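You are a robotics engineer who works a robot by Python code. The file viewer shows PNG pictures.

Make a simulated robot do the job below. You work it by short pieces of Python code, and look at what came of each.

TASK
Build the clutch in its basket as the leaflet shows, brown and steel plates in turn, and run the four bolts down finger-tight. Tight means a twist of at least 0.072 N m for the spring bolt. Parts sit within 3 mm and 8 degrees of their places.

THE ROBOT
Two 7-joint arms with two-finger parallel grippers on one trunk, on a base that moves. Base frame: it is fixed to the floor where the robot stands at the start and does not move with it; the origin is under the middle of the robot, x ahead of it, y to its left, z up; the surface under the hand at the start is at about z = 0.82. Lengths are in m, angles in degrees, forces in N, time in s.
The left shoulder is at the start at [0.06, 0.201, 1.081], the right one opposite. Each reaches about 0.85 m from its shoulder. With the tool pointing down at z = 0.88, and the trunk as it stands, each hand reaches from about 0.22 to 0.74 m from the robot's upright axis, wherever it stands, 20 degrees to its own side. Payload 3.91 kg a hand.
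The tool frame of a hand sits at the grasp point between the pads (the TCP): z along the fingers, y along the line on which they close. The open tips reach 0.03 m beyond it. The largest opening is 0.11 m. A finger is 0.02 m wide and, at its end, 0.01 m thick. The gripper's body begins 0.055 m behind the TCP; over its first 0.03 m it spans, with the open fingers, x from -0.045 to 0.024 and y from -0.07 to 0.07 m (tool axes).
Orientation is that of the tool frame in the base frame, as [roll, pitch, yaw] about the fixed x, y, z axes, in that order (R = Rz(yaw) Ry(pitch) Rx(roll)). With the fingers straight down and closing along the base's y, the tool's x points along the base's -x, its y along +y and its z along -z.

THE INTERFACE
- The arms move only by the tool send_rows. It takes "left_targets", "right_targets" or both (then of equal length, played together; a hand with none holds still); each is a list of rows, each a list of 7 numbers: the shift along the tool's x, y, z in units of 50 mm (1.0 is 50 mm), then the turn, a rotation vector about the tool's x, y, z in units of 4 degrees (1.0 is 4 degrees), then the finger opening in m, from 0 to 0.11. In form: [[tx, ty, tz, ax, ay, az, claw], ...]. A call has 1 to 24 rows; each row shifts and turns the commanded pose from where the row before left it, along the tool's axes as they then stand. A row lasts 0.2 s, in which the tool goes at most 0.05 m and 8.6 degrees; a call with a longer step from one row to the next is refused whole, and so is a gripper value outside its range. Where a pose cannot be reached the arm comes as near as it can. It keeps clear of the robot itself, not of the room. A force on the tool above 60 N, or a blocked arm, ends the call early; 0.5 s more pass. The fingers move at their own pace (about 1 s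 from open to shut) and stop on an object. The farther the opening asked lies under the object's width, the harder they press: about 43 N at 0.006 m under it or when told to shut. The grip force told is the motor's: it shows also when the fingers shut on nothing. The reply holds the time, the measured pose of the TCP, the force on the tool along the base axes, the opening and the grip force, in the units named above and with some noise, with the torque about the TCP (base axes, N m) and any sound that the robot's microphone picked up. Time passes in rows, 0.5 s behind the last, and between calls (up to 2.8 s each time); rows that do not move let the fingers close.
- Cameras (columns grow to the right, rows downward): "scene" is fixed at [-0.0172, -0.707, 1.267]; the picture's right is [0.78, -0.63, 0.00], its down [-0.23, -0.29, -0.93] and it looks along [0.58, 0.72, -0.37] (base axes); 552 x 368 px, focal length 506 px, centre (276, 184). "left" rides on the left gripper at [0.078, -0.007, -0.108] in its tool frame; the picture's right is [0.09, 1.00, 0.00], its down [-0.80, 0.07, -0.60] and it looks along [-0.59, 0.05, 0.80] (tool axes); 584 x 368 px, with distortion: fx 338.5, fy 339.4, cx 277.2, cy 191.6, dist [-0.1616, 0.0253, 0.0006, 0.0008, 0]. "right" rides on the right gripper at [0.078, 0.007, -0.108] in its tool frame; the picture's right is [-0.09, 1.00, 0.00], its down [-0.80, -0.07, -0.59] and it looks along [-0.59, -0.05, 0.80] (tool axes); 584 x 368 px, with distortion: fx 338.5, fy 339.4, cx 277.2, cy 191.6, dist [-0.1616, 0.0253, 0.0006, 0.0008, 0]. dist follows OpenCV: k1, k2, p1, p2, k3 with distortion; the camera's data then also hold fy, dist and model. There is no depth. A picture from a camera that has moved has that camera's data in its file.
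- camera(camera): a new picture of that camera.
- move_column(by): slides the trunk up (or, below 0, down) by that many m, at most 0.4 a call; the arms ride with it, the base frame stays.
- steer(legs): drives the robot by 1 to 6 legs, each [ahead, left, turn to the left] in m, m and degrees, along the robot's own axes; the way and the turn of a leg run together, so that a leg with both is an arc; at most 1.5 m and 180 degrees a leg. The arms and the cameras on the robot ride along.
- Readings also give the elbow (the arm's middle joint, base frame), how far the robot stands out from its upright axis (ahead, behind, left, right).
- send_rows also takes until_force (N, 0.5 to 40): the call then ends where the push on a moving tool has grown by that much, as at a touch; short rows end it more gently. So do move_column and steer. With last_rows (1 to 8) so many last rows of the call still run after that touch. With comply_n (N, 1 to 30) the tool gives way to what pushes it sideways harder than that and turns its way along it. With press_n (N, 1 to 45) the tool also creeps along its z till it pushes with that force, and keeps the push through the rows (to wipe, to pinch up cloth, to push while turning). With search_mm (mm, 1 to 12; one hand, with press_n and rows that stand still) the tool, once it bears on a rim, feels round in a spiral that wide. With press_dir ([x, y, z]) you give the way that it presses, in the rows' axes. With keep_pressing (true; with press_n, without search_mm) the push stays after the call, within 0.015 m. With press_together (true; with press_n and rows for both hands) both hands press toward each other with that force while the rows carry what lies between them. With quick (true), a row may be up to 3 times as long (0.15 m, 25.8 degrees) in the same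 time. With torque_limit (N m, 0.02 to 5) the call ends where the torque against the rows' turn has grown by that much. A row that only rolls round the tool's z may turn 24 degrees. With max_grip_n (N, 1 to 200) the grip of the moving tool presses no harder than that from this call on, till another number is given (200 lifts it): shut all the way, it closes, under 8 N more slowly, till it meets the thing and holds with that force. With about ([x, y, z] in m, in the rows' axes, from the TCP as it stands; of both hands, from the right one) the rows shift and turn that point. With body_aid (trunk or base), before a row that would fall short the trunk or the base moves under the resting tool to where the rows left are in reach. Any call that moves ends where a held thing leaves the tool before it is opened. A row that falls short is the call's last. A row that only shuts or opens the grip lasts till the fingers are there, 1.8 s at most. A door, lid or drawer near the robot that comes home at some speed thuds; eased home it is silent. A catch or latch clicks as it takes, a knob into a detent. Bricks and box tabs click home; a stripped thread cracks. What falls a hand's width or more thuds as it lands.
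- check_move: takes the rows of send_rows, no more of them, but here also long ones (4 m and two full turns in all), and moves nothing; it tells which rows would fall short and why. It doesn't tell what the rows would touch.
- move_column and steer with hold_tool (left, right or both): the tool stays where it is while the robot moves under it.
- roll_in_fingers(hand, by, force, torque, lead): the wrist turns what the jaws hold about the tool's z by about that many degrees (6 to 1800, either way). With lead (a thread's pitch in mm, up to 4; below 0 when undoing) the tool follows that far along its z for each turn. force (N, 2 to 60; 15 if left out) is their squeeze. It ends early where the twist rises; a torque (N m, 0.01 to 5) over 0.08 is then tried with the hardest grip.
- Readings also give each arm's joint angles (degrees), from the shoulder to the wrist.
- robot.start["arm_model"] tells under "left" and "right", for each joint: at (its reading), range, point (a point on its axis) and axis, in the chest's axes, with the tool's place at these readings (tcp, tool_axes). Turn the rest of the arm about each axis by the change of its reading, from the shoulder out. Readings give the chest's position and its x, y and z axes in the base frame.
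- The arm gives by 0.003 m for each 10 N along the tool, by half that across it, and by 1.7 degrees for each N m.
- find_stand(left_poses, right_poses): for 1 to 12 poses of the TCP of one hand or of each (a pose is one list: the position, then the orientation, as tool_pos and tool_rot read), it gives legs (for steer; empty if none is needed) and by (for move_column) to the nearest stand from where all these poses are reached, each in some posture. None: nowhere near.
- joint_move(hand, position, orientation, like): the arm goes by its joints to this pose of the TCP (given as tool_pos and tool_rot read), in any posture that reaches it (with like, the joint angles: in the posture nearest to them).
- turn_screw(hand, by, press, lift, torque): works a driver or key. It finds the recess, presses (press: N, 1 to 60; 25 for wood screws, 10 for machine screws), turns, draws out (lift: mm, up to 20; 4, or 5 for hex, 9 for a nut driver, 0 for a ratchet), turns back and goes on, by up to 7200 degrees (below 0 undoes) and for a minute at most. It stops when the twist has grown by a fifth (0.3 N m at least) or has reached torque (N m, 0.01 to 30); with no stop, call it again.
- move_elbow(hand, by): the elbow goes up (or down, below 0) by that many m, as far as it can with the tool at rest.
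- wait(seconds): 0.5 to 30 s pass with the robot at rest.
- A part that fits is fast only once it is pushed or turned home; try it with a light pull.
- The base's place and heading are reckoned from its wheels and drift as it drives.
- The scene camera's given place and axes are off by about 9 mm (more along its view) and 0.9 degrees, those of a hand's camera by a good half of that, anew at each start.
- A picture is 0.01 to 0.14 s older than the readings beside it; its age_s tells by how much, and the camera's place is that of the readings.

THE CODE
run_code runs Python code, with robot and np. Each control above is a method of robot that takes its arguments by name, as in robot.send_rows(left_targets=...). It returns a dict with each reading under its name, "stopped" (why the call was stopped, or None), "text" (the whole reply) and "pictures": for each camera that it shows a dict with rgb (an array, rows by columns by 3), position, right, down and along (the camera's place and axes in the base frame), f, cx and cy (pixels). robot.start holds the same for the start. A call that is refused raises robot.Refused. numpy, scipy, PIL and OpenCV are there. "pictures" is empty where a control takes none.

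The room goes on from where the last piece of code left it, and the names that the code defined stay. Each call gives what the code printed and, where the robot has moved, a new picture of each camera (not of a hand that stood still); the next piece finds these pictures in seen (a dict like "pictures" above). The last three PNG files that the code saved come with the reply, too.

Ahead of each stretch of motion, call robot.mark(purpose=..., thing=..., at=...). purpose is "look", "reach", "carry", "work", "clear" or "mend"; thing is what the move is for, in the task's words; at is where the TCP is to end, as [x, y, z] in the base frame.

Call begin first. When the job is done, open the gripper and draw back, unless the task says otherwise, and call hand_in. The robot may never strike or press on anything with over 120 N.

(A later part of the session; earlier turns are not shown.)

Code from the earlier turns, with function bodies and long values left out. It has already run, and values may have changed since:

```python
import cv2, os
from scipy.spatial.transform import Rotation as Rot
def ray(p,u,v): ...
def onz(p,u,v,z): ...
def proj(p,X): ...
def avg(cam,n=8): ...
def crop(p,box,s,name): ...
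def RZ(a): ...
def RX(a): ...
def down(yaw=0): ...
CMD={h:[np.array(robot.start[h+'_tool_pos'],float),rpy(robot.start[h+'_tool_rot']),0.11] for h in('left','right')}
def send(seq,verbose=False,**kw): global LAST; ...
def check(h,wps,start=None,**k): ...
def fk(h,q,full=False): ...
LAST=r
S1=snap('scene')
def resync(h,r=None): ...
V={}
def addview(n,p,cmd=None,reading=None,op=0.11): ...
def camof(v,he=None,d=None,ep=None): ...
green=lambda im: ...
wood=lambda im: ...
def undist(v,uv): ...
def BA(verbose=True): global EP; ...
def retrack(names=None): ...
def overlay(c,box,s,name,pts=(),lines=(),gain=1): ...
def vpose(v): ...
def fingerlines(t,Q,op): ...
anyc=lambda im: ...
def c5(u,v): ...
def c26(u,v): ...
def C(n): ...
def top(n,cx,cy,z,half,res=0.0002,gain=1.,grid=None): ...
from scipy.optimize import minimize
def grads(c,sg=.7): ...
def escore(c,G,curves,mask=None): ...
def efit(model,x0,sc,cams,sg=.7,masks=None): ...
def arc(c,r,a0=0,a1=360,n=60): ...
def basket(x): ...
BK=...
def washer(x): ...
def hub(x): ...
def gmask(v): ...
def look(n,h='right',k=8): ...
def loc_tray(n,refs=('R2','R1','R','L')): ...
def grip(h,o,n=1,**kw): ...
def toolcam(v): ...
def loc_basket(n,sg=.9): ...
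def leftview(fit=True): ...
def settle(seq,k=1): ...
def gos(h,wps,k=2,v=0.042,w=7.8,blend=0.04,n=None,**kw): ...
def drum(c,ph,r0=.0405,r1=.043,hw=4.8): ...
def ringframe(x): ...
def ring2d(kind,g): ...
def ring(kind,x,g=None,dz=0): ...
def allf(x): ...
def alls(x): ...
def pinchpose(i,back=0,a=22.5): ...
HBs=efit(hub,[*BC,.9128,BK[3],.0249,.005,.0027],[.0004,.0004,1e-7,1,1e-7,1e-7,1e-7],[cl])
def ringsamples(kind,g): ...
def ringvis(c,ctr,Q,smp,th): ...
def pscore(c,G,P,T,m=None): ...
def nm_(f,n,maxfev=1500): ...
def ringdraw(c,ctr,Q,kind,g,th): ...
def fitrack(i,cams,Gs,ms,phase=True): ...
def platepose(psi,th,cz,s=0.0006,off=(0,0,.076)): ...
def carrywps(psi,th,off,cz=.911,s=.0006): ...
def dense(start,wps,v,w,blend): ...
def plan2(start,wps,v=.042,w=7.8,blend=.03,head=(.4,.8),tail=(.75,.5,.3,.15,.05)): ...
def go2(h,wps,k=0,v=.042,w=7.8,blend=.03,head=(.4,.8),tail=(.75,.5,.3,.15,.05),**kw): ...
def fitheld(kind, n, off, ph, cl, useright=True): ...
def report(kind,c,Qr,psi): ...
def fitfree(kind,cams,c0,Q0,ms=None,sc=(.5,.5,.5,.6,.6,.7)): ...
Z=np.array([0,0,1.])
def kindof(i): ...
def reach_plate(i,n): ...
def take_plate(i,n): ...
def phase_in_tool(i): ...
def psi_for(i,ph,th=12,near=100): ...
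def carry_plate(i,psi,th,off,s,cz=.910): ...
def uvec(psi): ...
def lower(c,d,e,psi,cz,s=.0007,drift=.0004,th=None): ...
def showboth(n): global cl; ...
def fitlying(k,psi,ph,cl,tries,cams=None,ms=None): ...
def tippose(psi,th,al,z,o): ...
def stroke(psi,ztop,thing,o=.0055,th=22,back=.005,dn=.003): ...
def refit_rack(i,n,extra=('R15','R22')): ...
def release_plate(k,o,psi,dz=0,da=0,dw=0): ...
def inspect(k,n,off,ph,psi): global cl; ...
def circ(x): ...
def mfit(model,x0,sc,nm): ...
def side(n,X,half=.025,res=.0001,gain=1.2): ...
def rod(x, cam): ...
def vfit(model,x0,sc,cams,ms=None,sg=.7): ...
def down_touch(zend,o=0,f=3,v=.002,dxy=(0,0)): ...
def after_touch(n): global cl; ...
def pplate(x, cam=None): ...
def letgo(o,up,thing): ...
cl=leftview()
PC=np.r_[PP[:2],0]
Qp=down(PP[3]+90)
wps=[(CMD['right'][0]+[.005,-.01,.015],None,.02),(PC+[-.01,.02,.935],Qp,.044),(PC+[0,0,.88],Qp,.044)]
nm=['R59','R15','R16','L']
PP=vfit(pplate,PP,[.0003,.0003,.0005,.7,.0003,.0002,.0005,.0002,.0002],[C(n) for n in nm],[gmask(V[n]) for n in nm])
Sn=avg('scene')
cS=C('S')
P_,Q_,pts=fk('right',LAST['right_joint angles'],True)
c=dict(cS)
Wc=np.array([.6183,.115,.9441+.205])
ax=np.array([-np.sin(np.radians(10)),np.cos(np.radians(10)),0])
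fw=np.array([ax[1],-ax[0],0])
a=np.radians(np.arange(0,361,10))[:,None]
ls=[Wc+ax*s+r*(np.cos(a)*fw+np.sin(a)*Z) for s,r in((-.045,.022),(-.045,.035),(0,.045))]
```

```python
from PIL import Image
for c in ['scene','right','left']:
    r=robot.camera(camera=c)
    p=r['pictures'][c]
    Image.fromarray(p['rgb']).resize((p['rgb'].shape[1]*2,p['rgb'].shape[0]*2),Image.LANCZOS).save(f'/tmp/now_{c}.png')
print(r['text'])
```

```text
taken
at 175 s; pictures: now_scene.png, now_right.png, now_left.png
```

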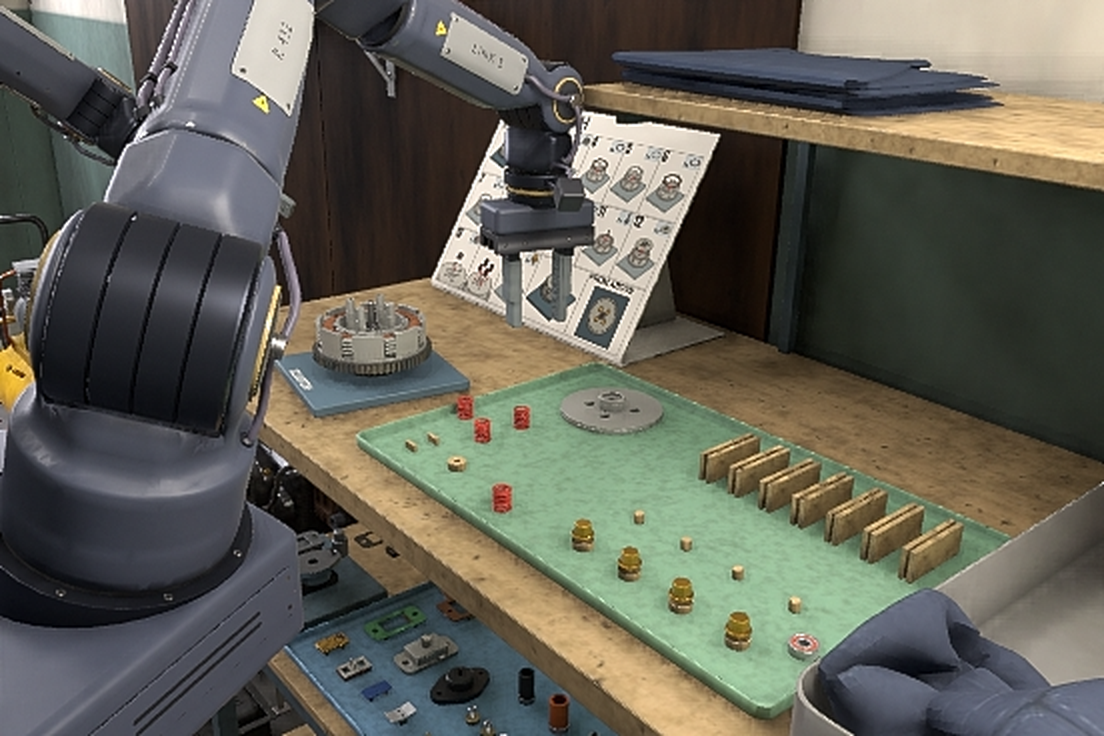

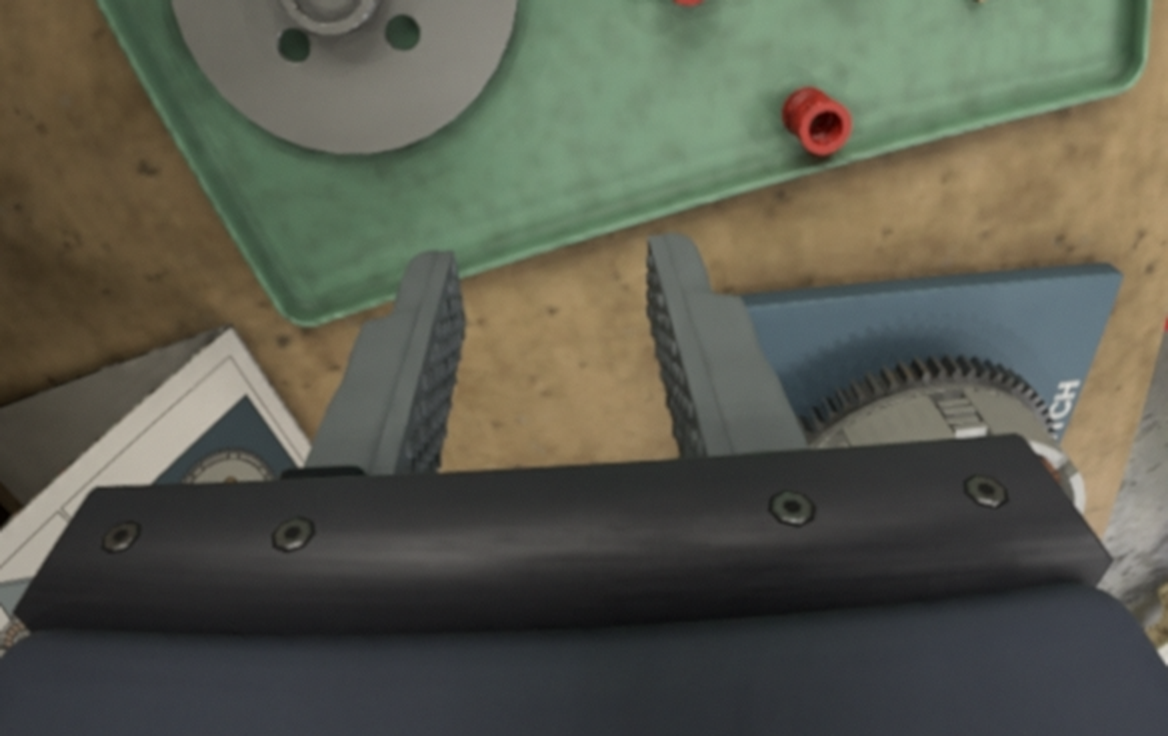

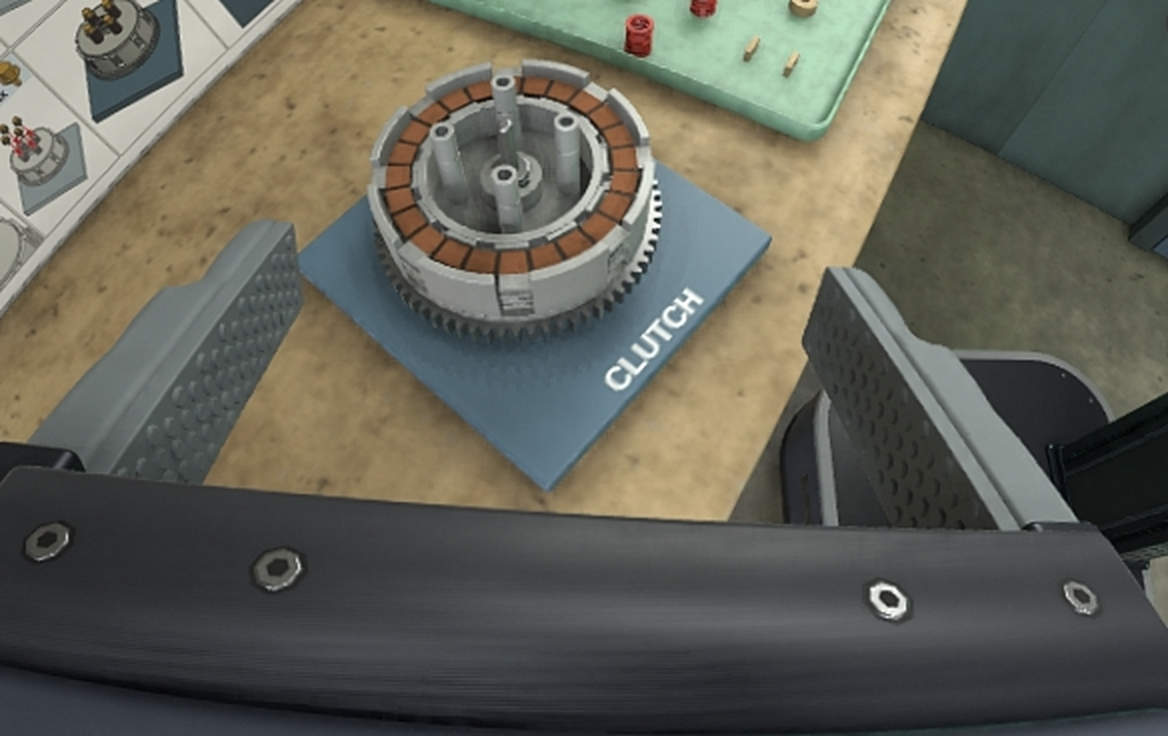

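```python
Qp=down(PP[3]+90)
wps=[([0.582,0.112,0.940],Qp,.044),([0.580,0.096,0.893],Qp,.044),([0.622,0.078,0.866],Qp,.044)]
check('right',wps)
robot.mark(purpose='mend',thing='pressure plate',at=[0.622,0.078,0.866])
r=go2('right',wps,k=0,v=.025,blend=.02,tail=(.6,.3,.1))
print(r['text'])
look('R60'); loc_tray('R60')
s=avg('scene',4); crop(s,(200,10,420,230),4,'/tmp/s.png')
```

```text
every row is in reach
right t 177.4 pos [0.6234 0.0783 0.8652] err mm [ 1.4  0.3 -0.8] rot err [0.1 0.1 0.3] F [-0.7, -0.2, -0.3] T [-0.01, 0.03, -0.01] open 0.0438 grip 0.1 q [-23.5, 66.9, -55.6, 74.8, 36.7, 55.6, -73.8] stopped None
["right joints allow a turn about the tool's z of: [260.0, -150.0]", 'the right wrist leant on something, up to 11 N', 'stops so far: 1']
t: 177.4
left_tool_pos: [0.4117, 0.3936, 1.0085]
left_tool_rot: [-167.3, -58.1, -71.6]
left_force: [0.8, 0.2, 0.5]
left_wrist_torque: [-0.02, 0.0, 0.03]
left_opening: 0.11
left_grasp_force: 0.1
left_joint angles: [13.5, 43.5, 5.1, 81.0, 39.3, 65.7, 55.0]
left_elbow: [0.0767, 0.4336, 1.2945]
right_tool_pos: [0.6234, 0.0783, 0.8652]
right_tool_rot: [179.9, 0.1, -103.3]
right_force: [-0.7, -0.2, -0.3]
right_wrist_torque: [-0.01, 0.03, -0.01]
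right_opening: 0.0438
right_grasp_force: 0.1
right_joint angles: [-23.5, 66.9, -55.6, 74.8, 36.7, 55.6, -73.8]
right_elbow: [0.3642, 0.0617, 1.2504]
right joints allow a turn about the tool's z of: [260.0, -150.0]
the right wrist leant on something, up to 11 N
trunk travel left (down, up): [-0.525, 0.065]
robot x, y, heading: [0.0043, 0.0002, 30.3]
stands out: [0.635, 0.287, 0.403, 0.324]
chest position: [0.0019, 0.0014, 1.079]
chest axes: [[0.8632, 0.5049, -0.0027], [-0.5049, 0.8632, -0.0004], [0.0021, 0.0017, 1.0]]
stops so far: 1
R60 11 res 0.7 pose [0.6234 0.0775 0.8645] -cmd mm [ 1.4 -0.5 -1.5] rot-cmd [ 0.1  -0.06  0.27]
at 177 s; pictures: scene, right, s.png
```

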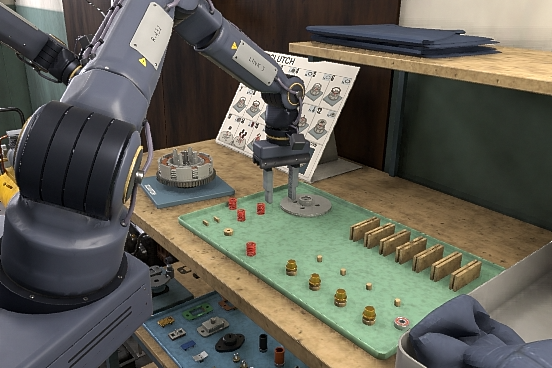

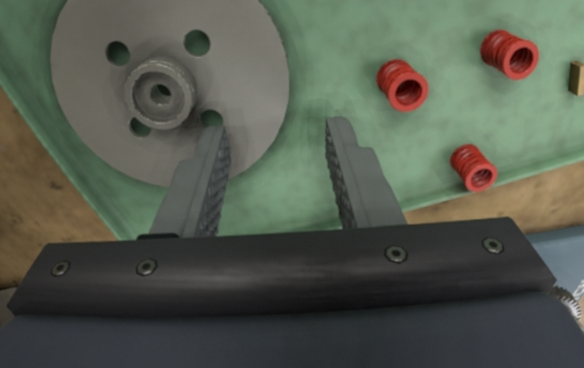

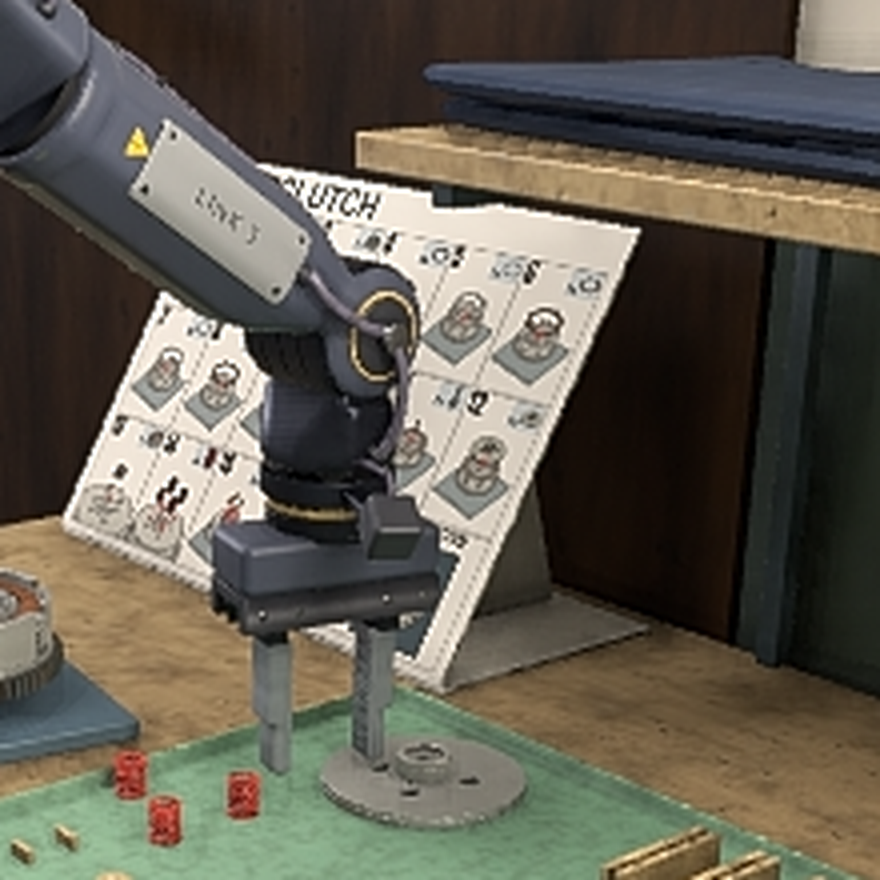

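```python
print(PP)
c=C('R60'); m=gmask(V['R60'])
P2=efit(pplate,PP,[.0005,.0005,.0003,.5,.0003,.0002,.0003,.0002,.0002],[c,C('R59')],masks=[m,gmask(V['R59'])]); print(np.round(P2,4))
def pp3(x): 
    y=np.array(PP,float).copy(); y[0],y[1],y[3]=x; return pplate(y)
P3=efit(pp3,[PP[0],PP[1],PP[3]],[.0005,.0005,.5],[c],masks=[m]); print(P3)
overlay(c,(30,0,310,200),5,'/tmp/o.png',lines=pp3(P3))
```

```text
[  0.6634   0.0393   0.8293 -13.6492   0.0549   0.0053   0.8412   0.0145   0.0111]
[  0.6632   0.0396   0.8295 -13.6791   0.0548   0.0054   0.8411   0.0145   0.0112]
[  0.6631   0.0396 -13.4763]
at 177 s; pictures: o.png
```

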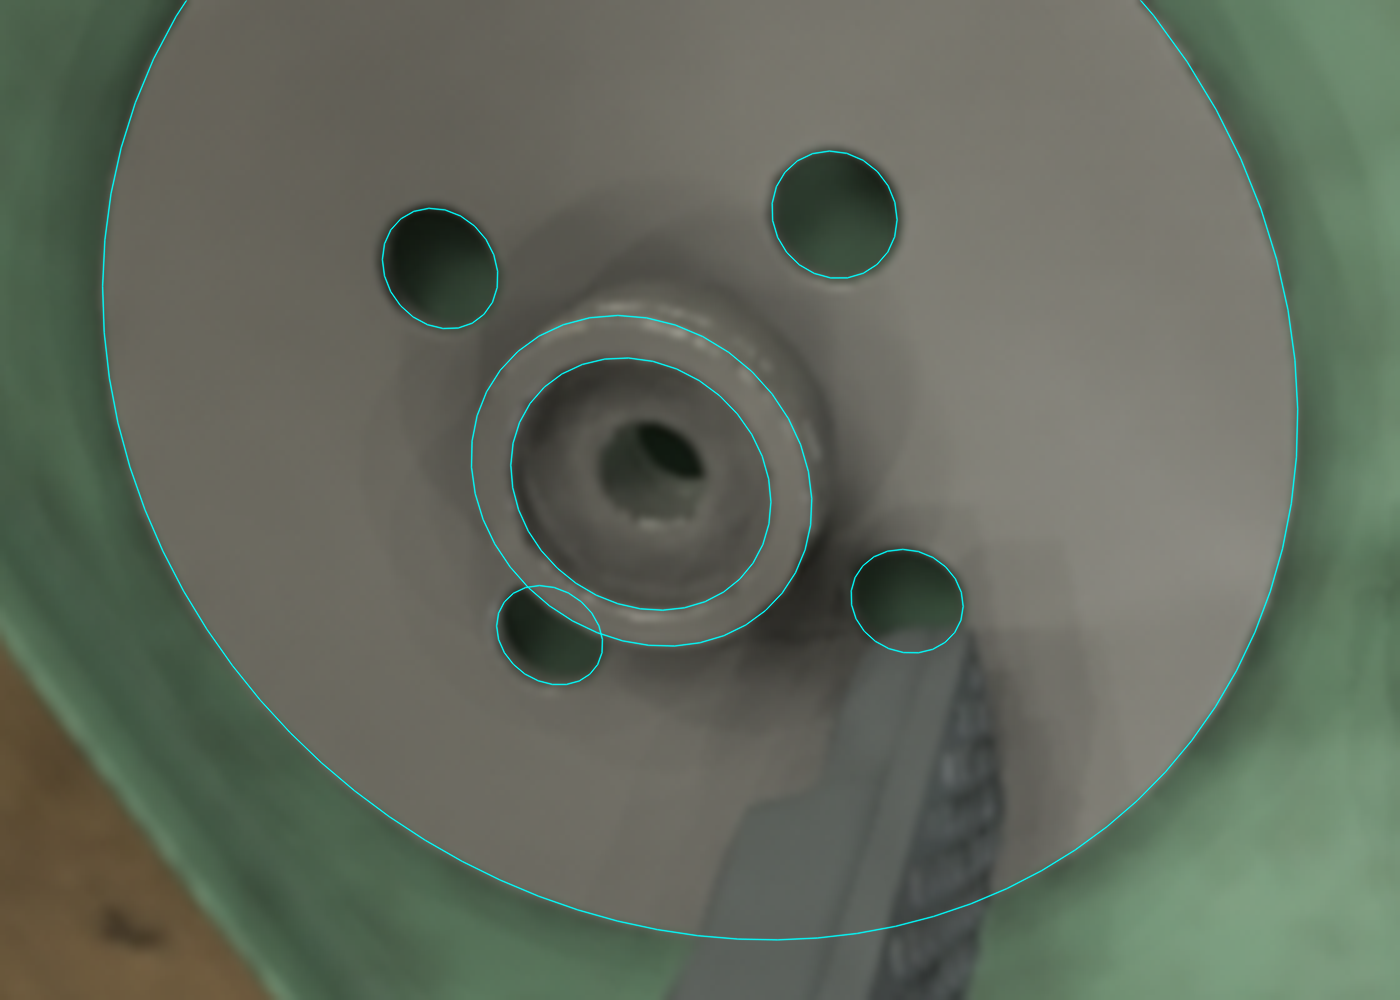

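```python
PP=np.array(P2); PP[3]=-13.6
Qp=down(PP[3]+90); ex=Qp.apply([1,0,0])
pg=np.r_[PP[:2],0.8622]+[-.0005,0,0]
wps=[(pg-ex*.031+Z*.002,Qp,.044),(pg,Qp,.044)]
robot.mark(purpose='reach',thing='pressure plate',at=list(pg))
r=go2('right',wps,k=0,v=.016,blend=.011,tail=(.7,.4,.2,.08))
look('R61'); loc_tray('R61')
c=C('R61'); m=gmask(V['R61']); P3=efit(pp3,[PP[0],PP[1],PP[3]],[.0005,.0005,.5],[c],masks=[m]); t,Q=vpose(V['R61'])
print(P3, 'plate in tool mm',Q.inv().apply(np.r_[P3[:2],PP[2]]-t)*1e3, Q.as_euler('xyz',degrees=True))
overlay(c,(130,0,430,240),4,'/tmp/o.png',lines=pp3(P3))
s=avg('scene',4); crop(s,(200,10,420,230),4,'/tmp/s.png')
```

```text
right t 179.6 pos [0.6641 0.0397 0.8613] err mm [ 1.4  0.1 -0.9] rot err [0.2 0.1 0.3] F [-0.7, 0.0, 1.1] T [0.03, 0.0, -0.01] open 0.0438 grip 0.0 q [-15.4, 67.1, -54.6, 68.0, 35.1, 58.0, -76.6] stopped None
["right joints allow a turn about the tool's z of: [260.0, -140.0]", 'stops so far: 1']
R61 24 res 0.43 pose [0.6648 0.038  0.8627] -cmd mm [ 2.  -1.6  0.5] rot-cmd [ 0.16 -0.03  0.15]
[  0.6645   0.0396 -13.6094] plate in tool mm [-1.4686  0.6171 33.2506] [ 179.9863    0.1641 -103.4467]
at 180 s; pictures: scene, right, o.png, s.png
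```

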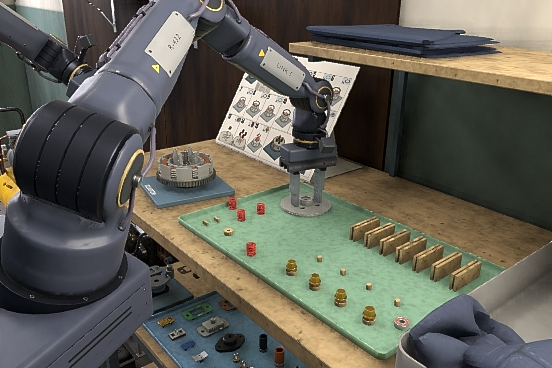

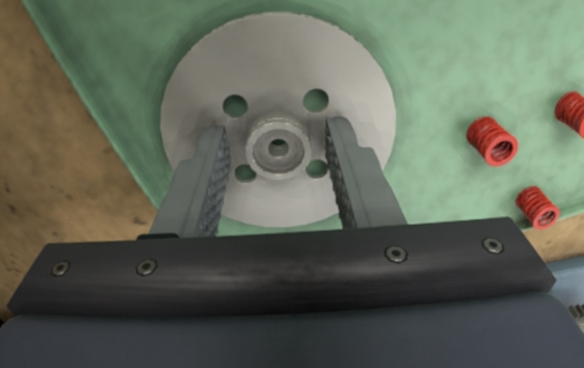

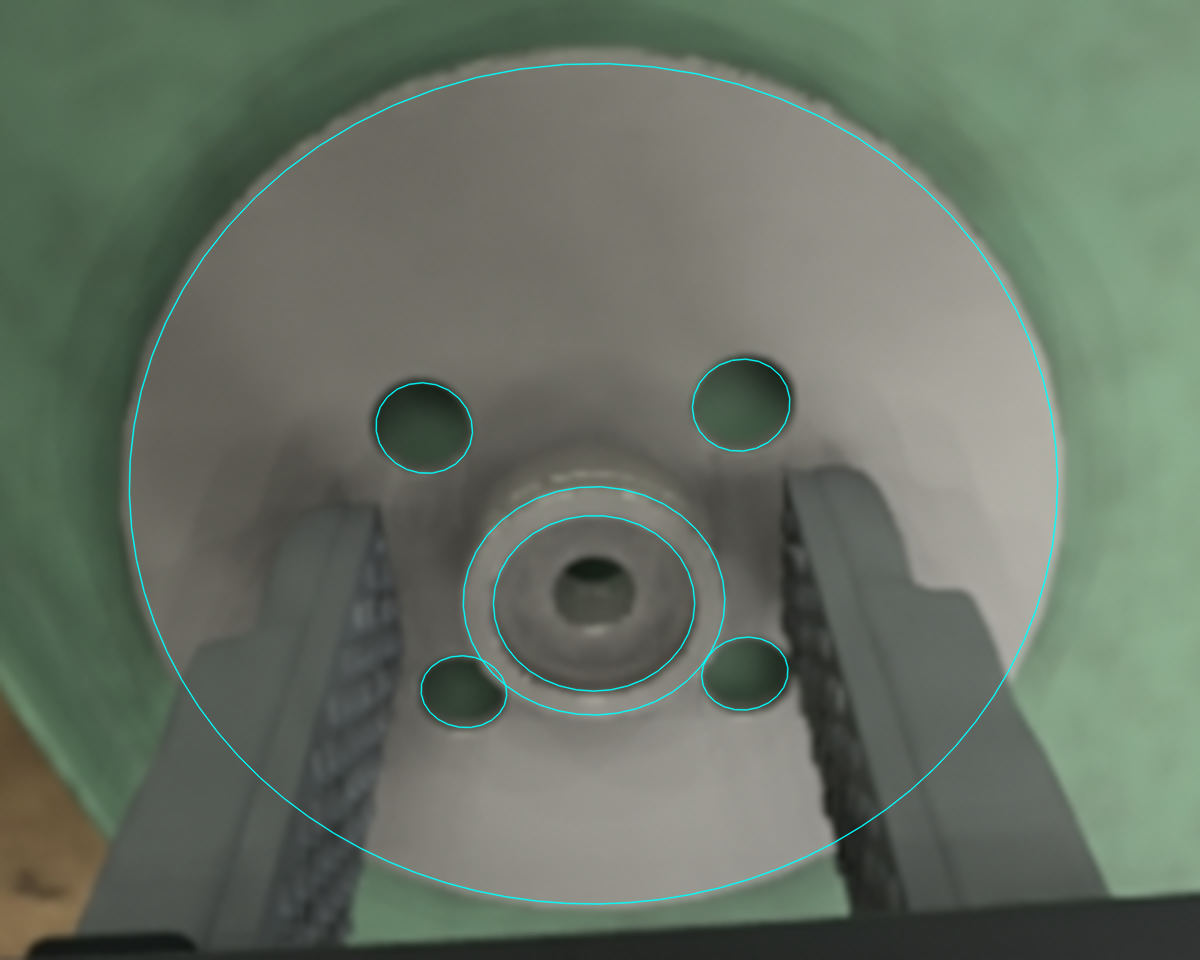

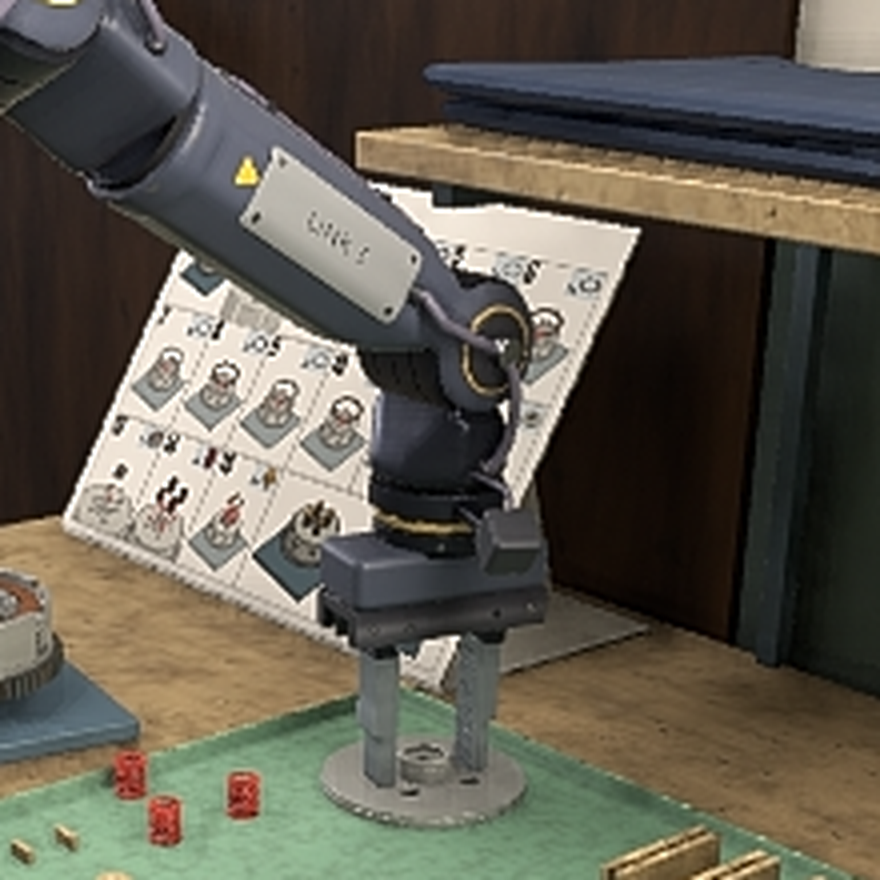

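```python
def pp_tool(x):  # x,y,z(top face) in tool frame, rotvec(3) deg
    y=np.array(PP,float).copy(); y[6]-=y[2]; y[:4]=0
    Rm=Rot.from_rotvec(np.radians(x[3:6]))*RX(180)
    return [np.array(x[:3])+Rm.apply(cu) for cu in pplate(y)]
def fit_pp(n,x0,tilt=True):
    v=V[n]; tc=toolcam(v); m=gmask(v)
    x=vfit(lambda x,c:pp_tool(x),x0,[.0005,.0005,.0007,.3*tilt,.3*tilt,.4],[tc],[m])
    x=vfit(lambda x,c:pp_tool(x),x,[.0003,.0003,.0004,.2*tilt,.2*tilt,.3],[tc],[m])
    print('plate in tool mm',np.round(x[:3]*1e3,2),'rot',np.round(x[3:],2)); overlay(tc,(130,0,430,240),4,'/tmp/o.png',lines=pp_tool(x)); return x
xa=fit_pp('R61',[0,0,.0315,0,0,0],False)
xb=fit_pp('R61',xa,True)
```

```text
plate in tool mm [-0.16  0.66 30.49] rot [0.   0.   0.36]
plate in tool mm [-0.12  0.66 30.43] rot [-0.13  0.21  0.38]
at 180 s; pictures: o.png
```

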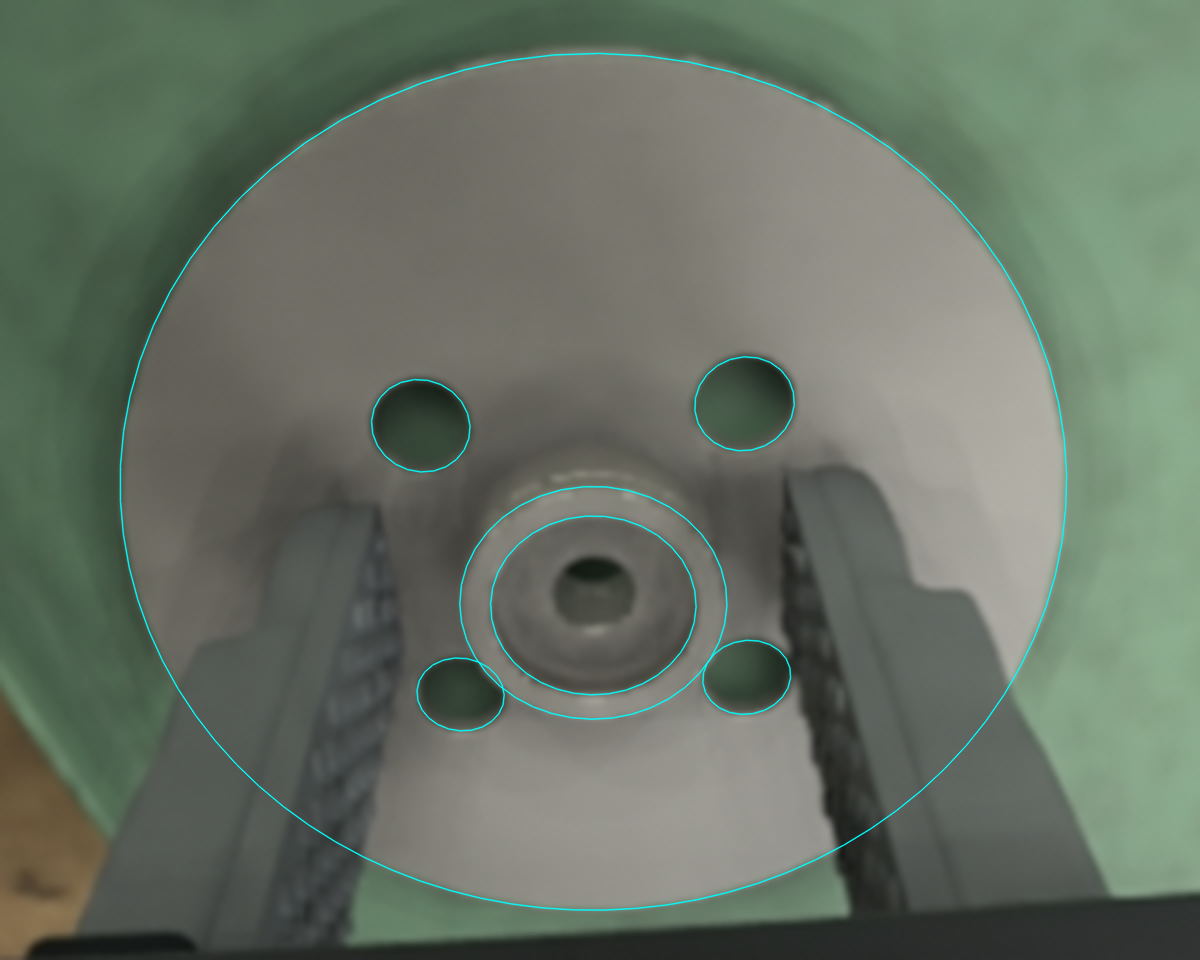

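```python
robot.mark(purpose='reach',thing='pressure plate',at=list(CMD['right'][0]))
r=grip('right',0.0,max_grip_n=40)
if r['right_opening']>0.024:
    Qb=down(80.0+0.4)
    wps=[([0.660,0.037,0.871],Qp,0),([0.615,0.006,0.876],Qp,0),([0.568,-0.002,0.897],Qp,0),([0.548,0.05,0.950],Qb,0),([0.518,0.21,0.972],Qb,0),([0.5100,0.2845,0.957],Qb,0)]
    look('R62'); xg=fit_pp('R62',xb,True)
    check('right',wps)
```

```text
right t 180.8 pos [0.6634 0.0395 0.8625] err mm [ 0.7 -0.1  0.3] rot err [0.1 0.2 0.3] F [-0.4, 0.4, -0.1] T [0.0, 0.02, 0.01] open 0.0286 grip 42.7 q [-15.4, 67.1, -54.6, 67.8, 35.0, 58.3, -76.6] stopped None
["right joints allow a turn about the tool's z of: [260.0, -140.0]", 'stops so far: 1']
plate in tool mm [-0.38 -0.02 31.09] rot [0.41 0.21 0.34]
every row is in reach
at 181 s; pictures: scene, right, o.png
```

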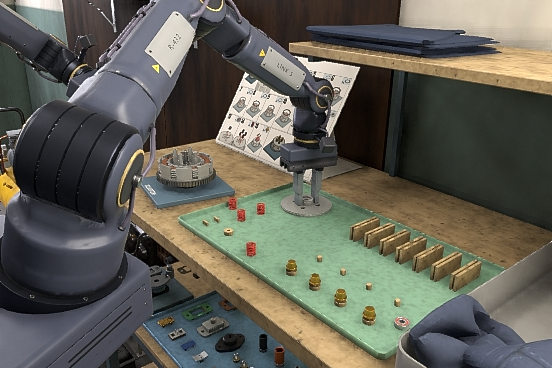

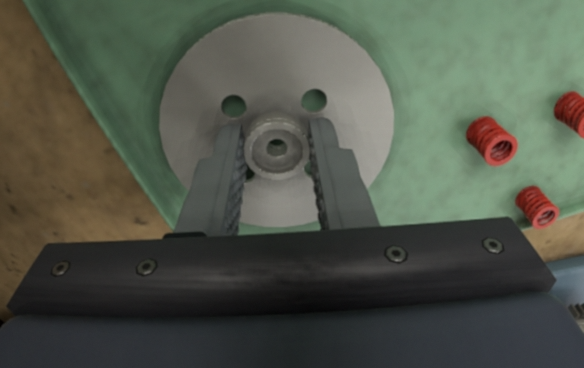

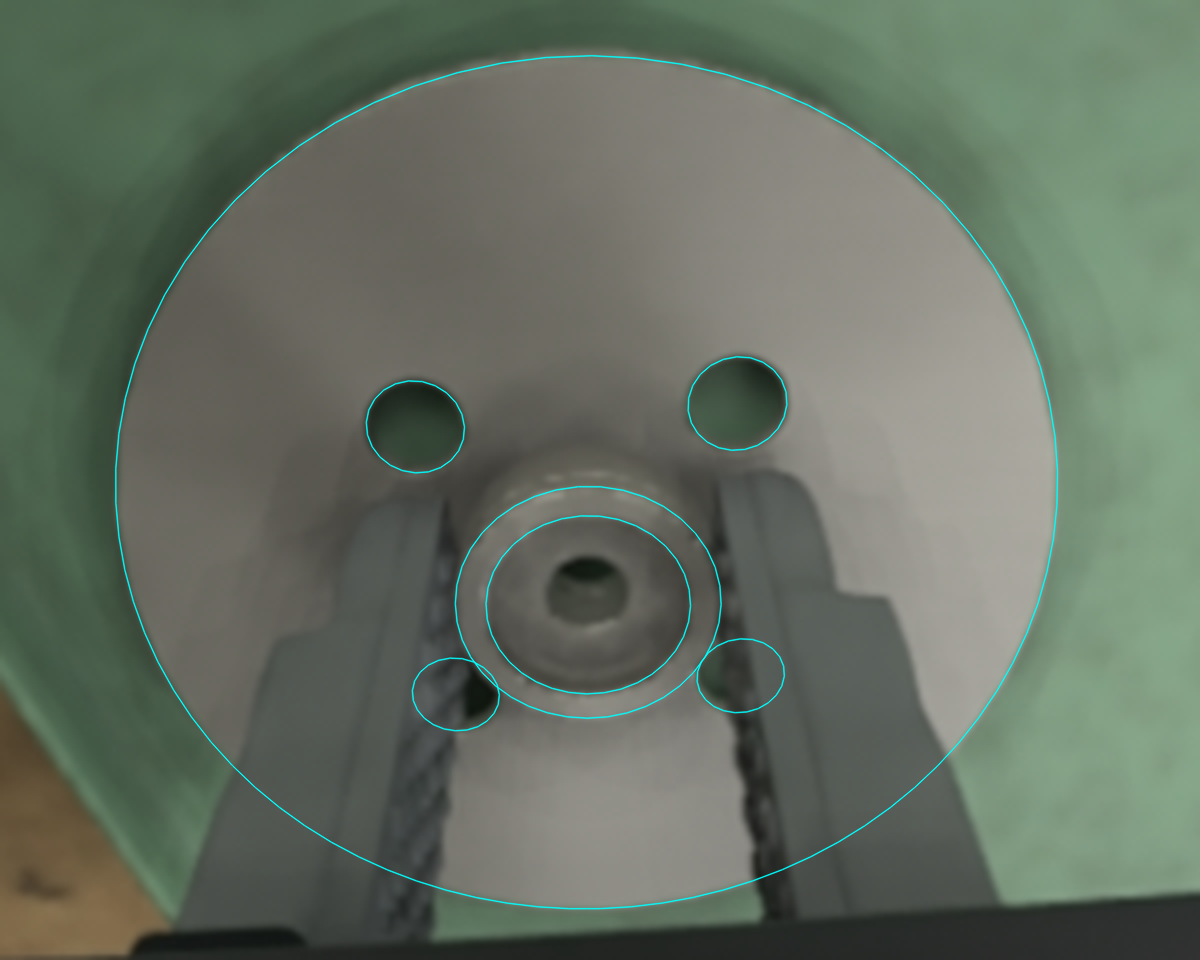

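```python
Qb=down(80.15)
pb=np.r_[HBs[:2],0.9555]-Qb.apply([xg[0],xg[1],0])
wps=[([0.660,0.037,0.871],Qp,0),([0.615,0.006,0.876],Qp,0),([0.568,-0.002,0.897],Qp,0),([0.548,0.05,0.950],Qb,0),([0.516,0.225,0.970],Qb,0),(pb+Z*.008,Qb,0),(pb,Qb,0)]
robot.mark(purpose='carry',thing='pressure plate',at=list(pb))
r=go2('right',wps,k=1,v=.028,blend=.025,head=(.15,.35,.6,.8),tail=(.75,.55,.4,.25,.15,.08,.03))
look('R63'); xh=fit_pp('R63',xg,True); cl=leftview()
crop(cl,(150,0,370,190),5,'/tmp/l.png')
```

```text
right t 185.7 pos [0.5113 0.2849 0.9552] err mm [ 1.3  0.7 -0.3] rot err [0.2 0.1 0.1] F [0.4, -0.8, -1.9] T [0.03, 0.02, -0.01] open 0.0286 grip 42.8 q [-45.3, 71.8, -56.9, 60.8, 35.8, 71.8, -48.2] stopped None
["right joints allow a turn about the tool's z of: [230.0, -160.0]", 'stops so far: 1']
plate in tool mm [-0.17 -0.04 30.76] rot [0.47 0.14 0.39]
at 186 s; pictures: scene, right, o.png, l.png
```

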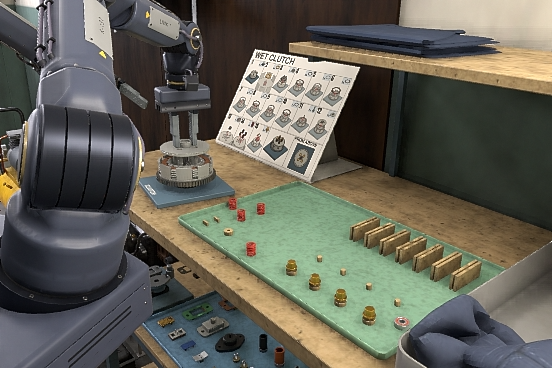

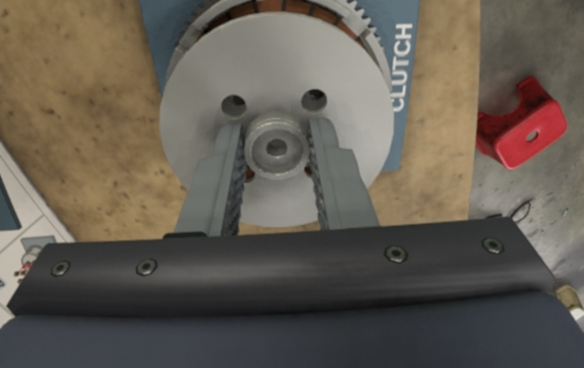

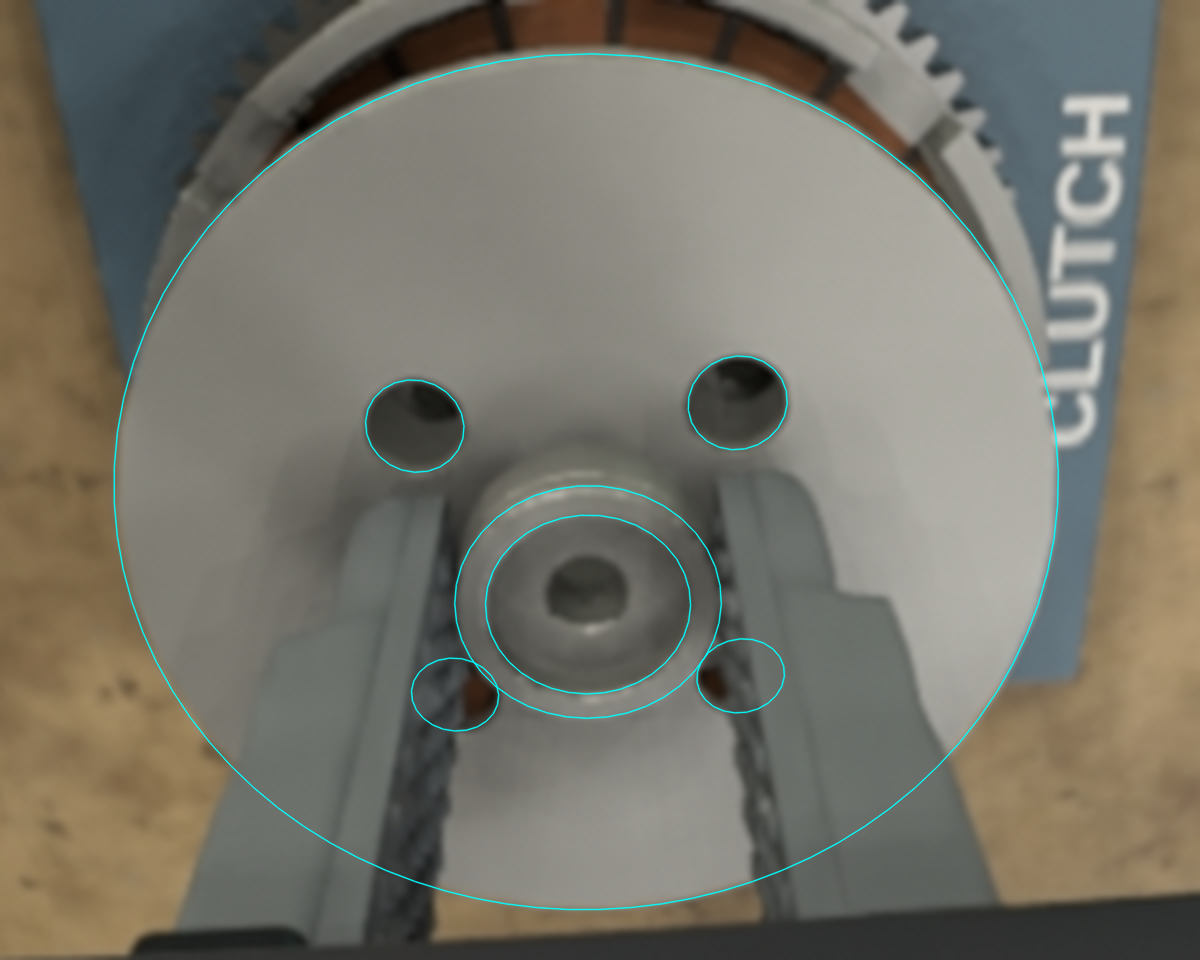

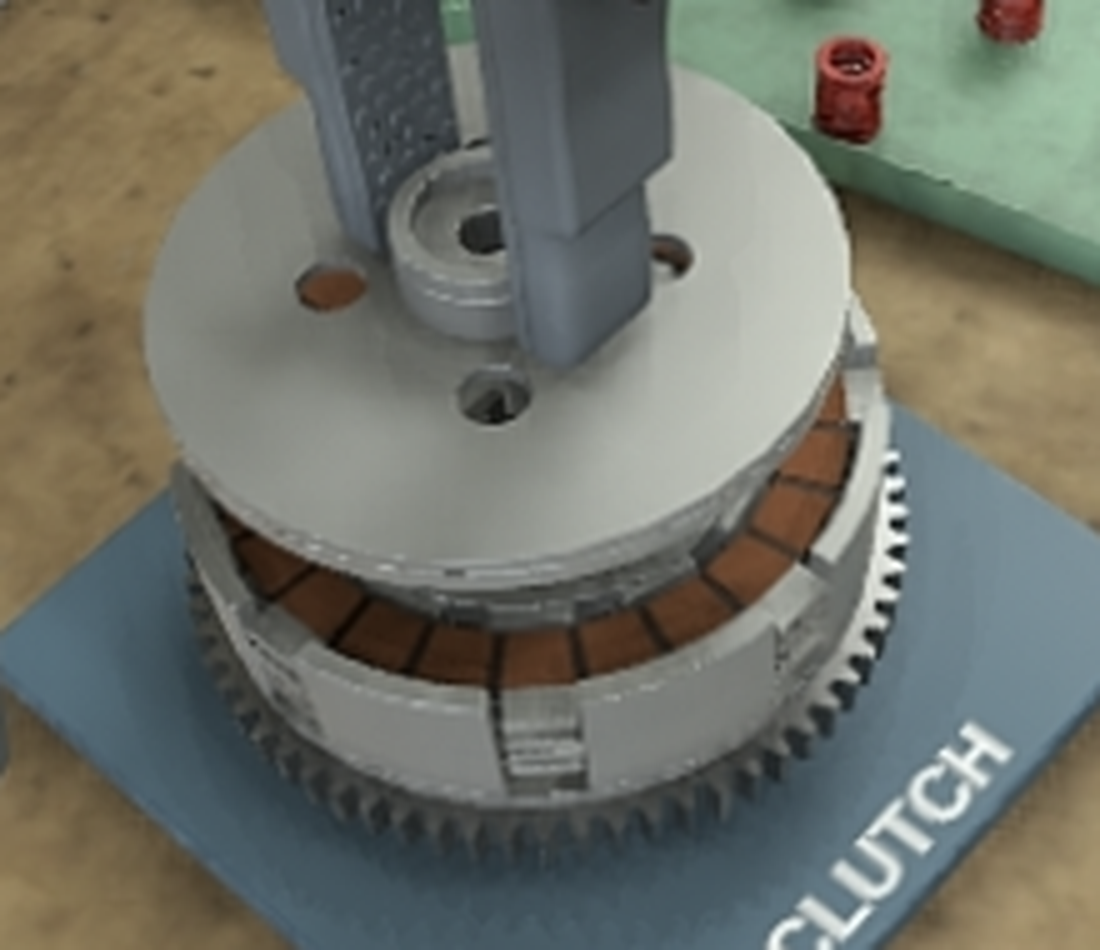

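```python
print(HBs, BK); print(V['LV']['d']-V['L5']['d'])
def pp_world(x):
    y=np.array(PP,float).copy(); y[6]+=x[2]-y[2]; y[:4]=x[:4]; return pplate(y)
def platemask(c,X,shape=(368,584)):
    m=np.ones(shape,np.uint8); P=np.vstack([arc(X+Z*.001,.0562),arc(X-Z*.007,.0562)])
    cv2.fillConvexPoly(m,cv2.convexHull(proj(c,P).astype(np.int32)),0); return m
def fingermask(c,t,Q,op,shape=(368,584),zmin=-.06):
    m=np.ones(shape,np.uint8)
    for s in(1,-1):
        X=[[x,s*y,z] for x in(-.0108,.0108) for y,z in((op/2,.031),(op/2+.011,.031),(op/2,zmin),(op/2+.02,zmin),(op/2+.017,.008))]
        cv2.fillConvexPoly(m,cv2.convexHull(proj(c,t+Q.apply(X)).astype(np.int32)),0)
    return m
def leftview2(mask):
    v=dict(V['L5']); v['rgb']=avg('left',8)['rgb']; v['d']=V['LV']['d'].copy(); V['LV']=v
    G=grads(v,.7); cs=basket(BK); d0=V['L5']['d']; z0=(v['d']-d0)[:3]/.0005
    s=minimize(lambda z:-escore(camof(v,d=d0+np.r_[z*.0005,0,0,0]),G,cs,mask)+2*z@z,z0,method='Nelder-Mead',options=dict(initial_simplex=z0+np.vstack([np.zeros(3),np.eye(3)]),xatol=.02,fatol=.02))
    v['d']=d0+np.r_[s.x*.0005,0,0,0]; print('left d mm',np.round(s.x*.5,2)); return camof(v)
def measure_pp(n,xh):
    global cl
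    v=V[n]; t,Q=vpose(v); X=t+Q.apply(xh[:3])
    # right camera against the visible basket
    G=grads(v,.9); m=gmask(v)*platemask(C(n),X); cs=basket(BK); d0=v['d'].copy()
    dd=lambda z:d0+np.r_[z[:3]*.0007,0,0,z[3]*.002]
    f=lambda z:-escore(camof(v,d=dd(z)),G,cs,m)+.5*z[3]**2+.3*z[2]**2
    best=np.array(min(([a,b,0,0] for a in np.arange(-3,3.1,1) for b in np.arange(-3,3.1,1)),key=lambda z:f(np.array(z))))
    s=minimize(f,best,method='Nelder-Mead',options=dict(initial_simplex=best+np.vstack([np.zeros(4),np.eye(4)]),xatol=.02,fatol=.02)); v['d']=dd(s.x)
    t,Q=vpose(v); X=t+Q.apply(xh[:3]); ph=Q.as_euler('xyz',degrees=True)[2]+90-xh[5]
    print('right: plate - hub mm',np.round((X[:2]-HBs[:2])*1e3,2),'z',X[2].round(4),'phase',round(ph,2))
    cl=leftview2(platemask(cl,X)); ml=fingermask(cl,t,Q,.0286)
    y=vfit(lambda x,c:pp_world(x),[X[0],X[1],X[2],-10],[.0006,.0006,.0005,.5],[cl],[ml])
    print('left: plate - hub mm',np.round((y[:2]-HBs[:2])*1e3,2),'z',y[2].round(4),'phase',y[3].round(2))
    overlay(cl,(150,0,370,190),5,'/tmp/l.png',lines=pp_world(y)+basket(BK))
    overlay(C(n),(130,0,430,240),4,'/tmp/o.png',lines=basket(BK))
    return X,y
X,y=measure_pp('R63',xh)
```

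```text
[ 0.51    0.2845  0.9128 -9.9906  0.0249  0.005   0.0027] [ 0.5103  0.2841  0.8926 -9.8615  0.0572  0.0614  6.9266]
[-0.0005  0.001  -0.0004  0.      0.      0.    ]
right: plate - hub mm [1.64 0.56] z 0.9249 phase -10.32
left d mm [-0.6   1.09 -0.13]
left: plate - hub mm [1.34 1.59] z 0.9234 phase -9.3
at 186 s; pictures: l.png, o.png
```

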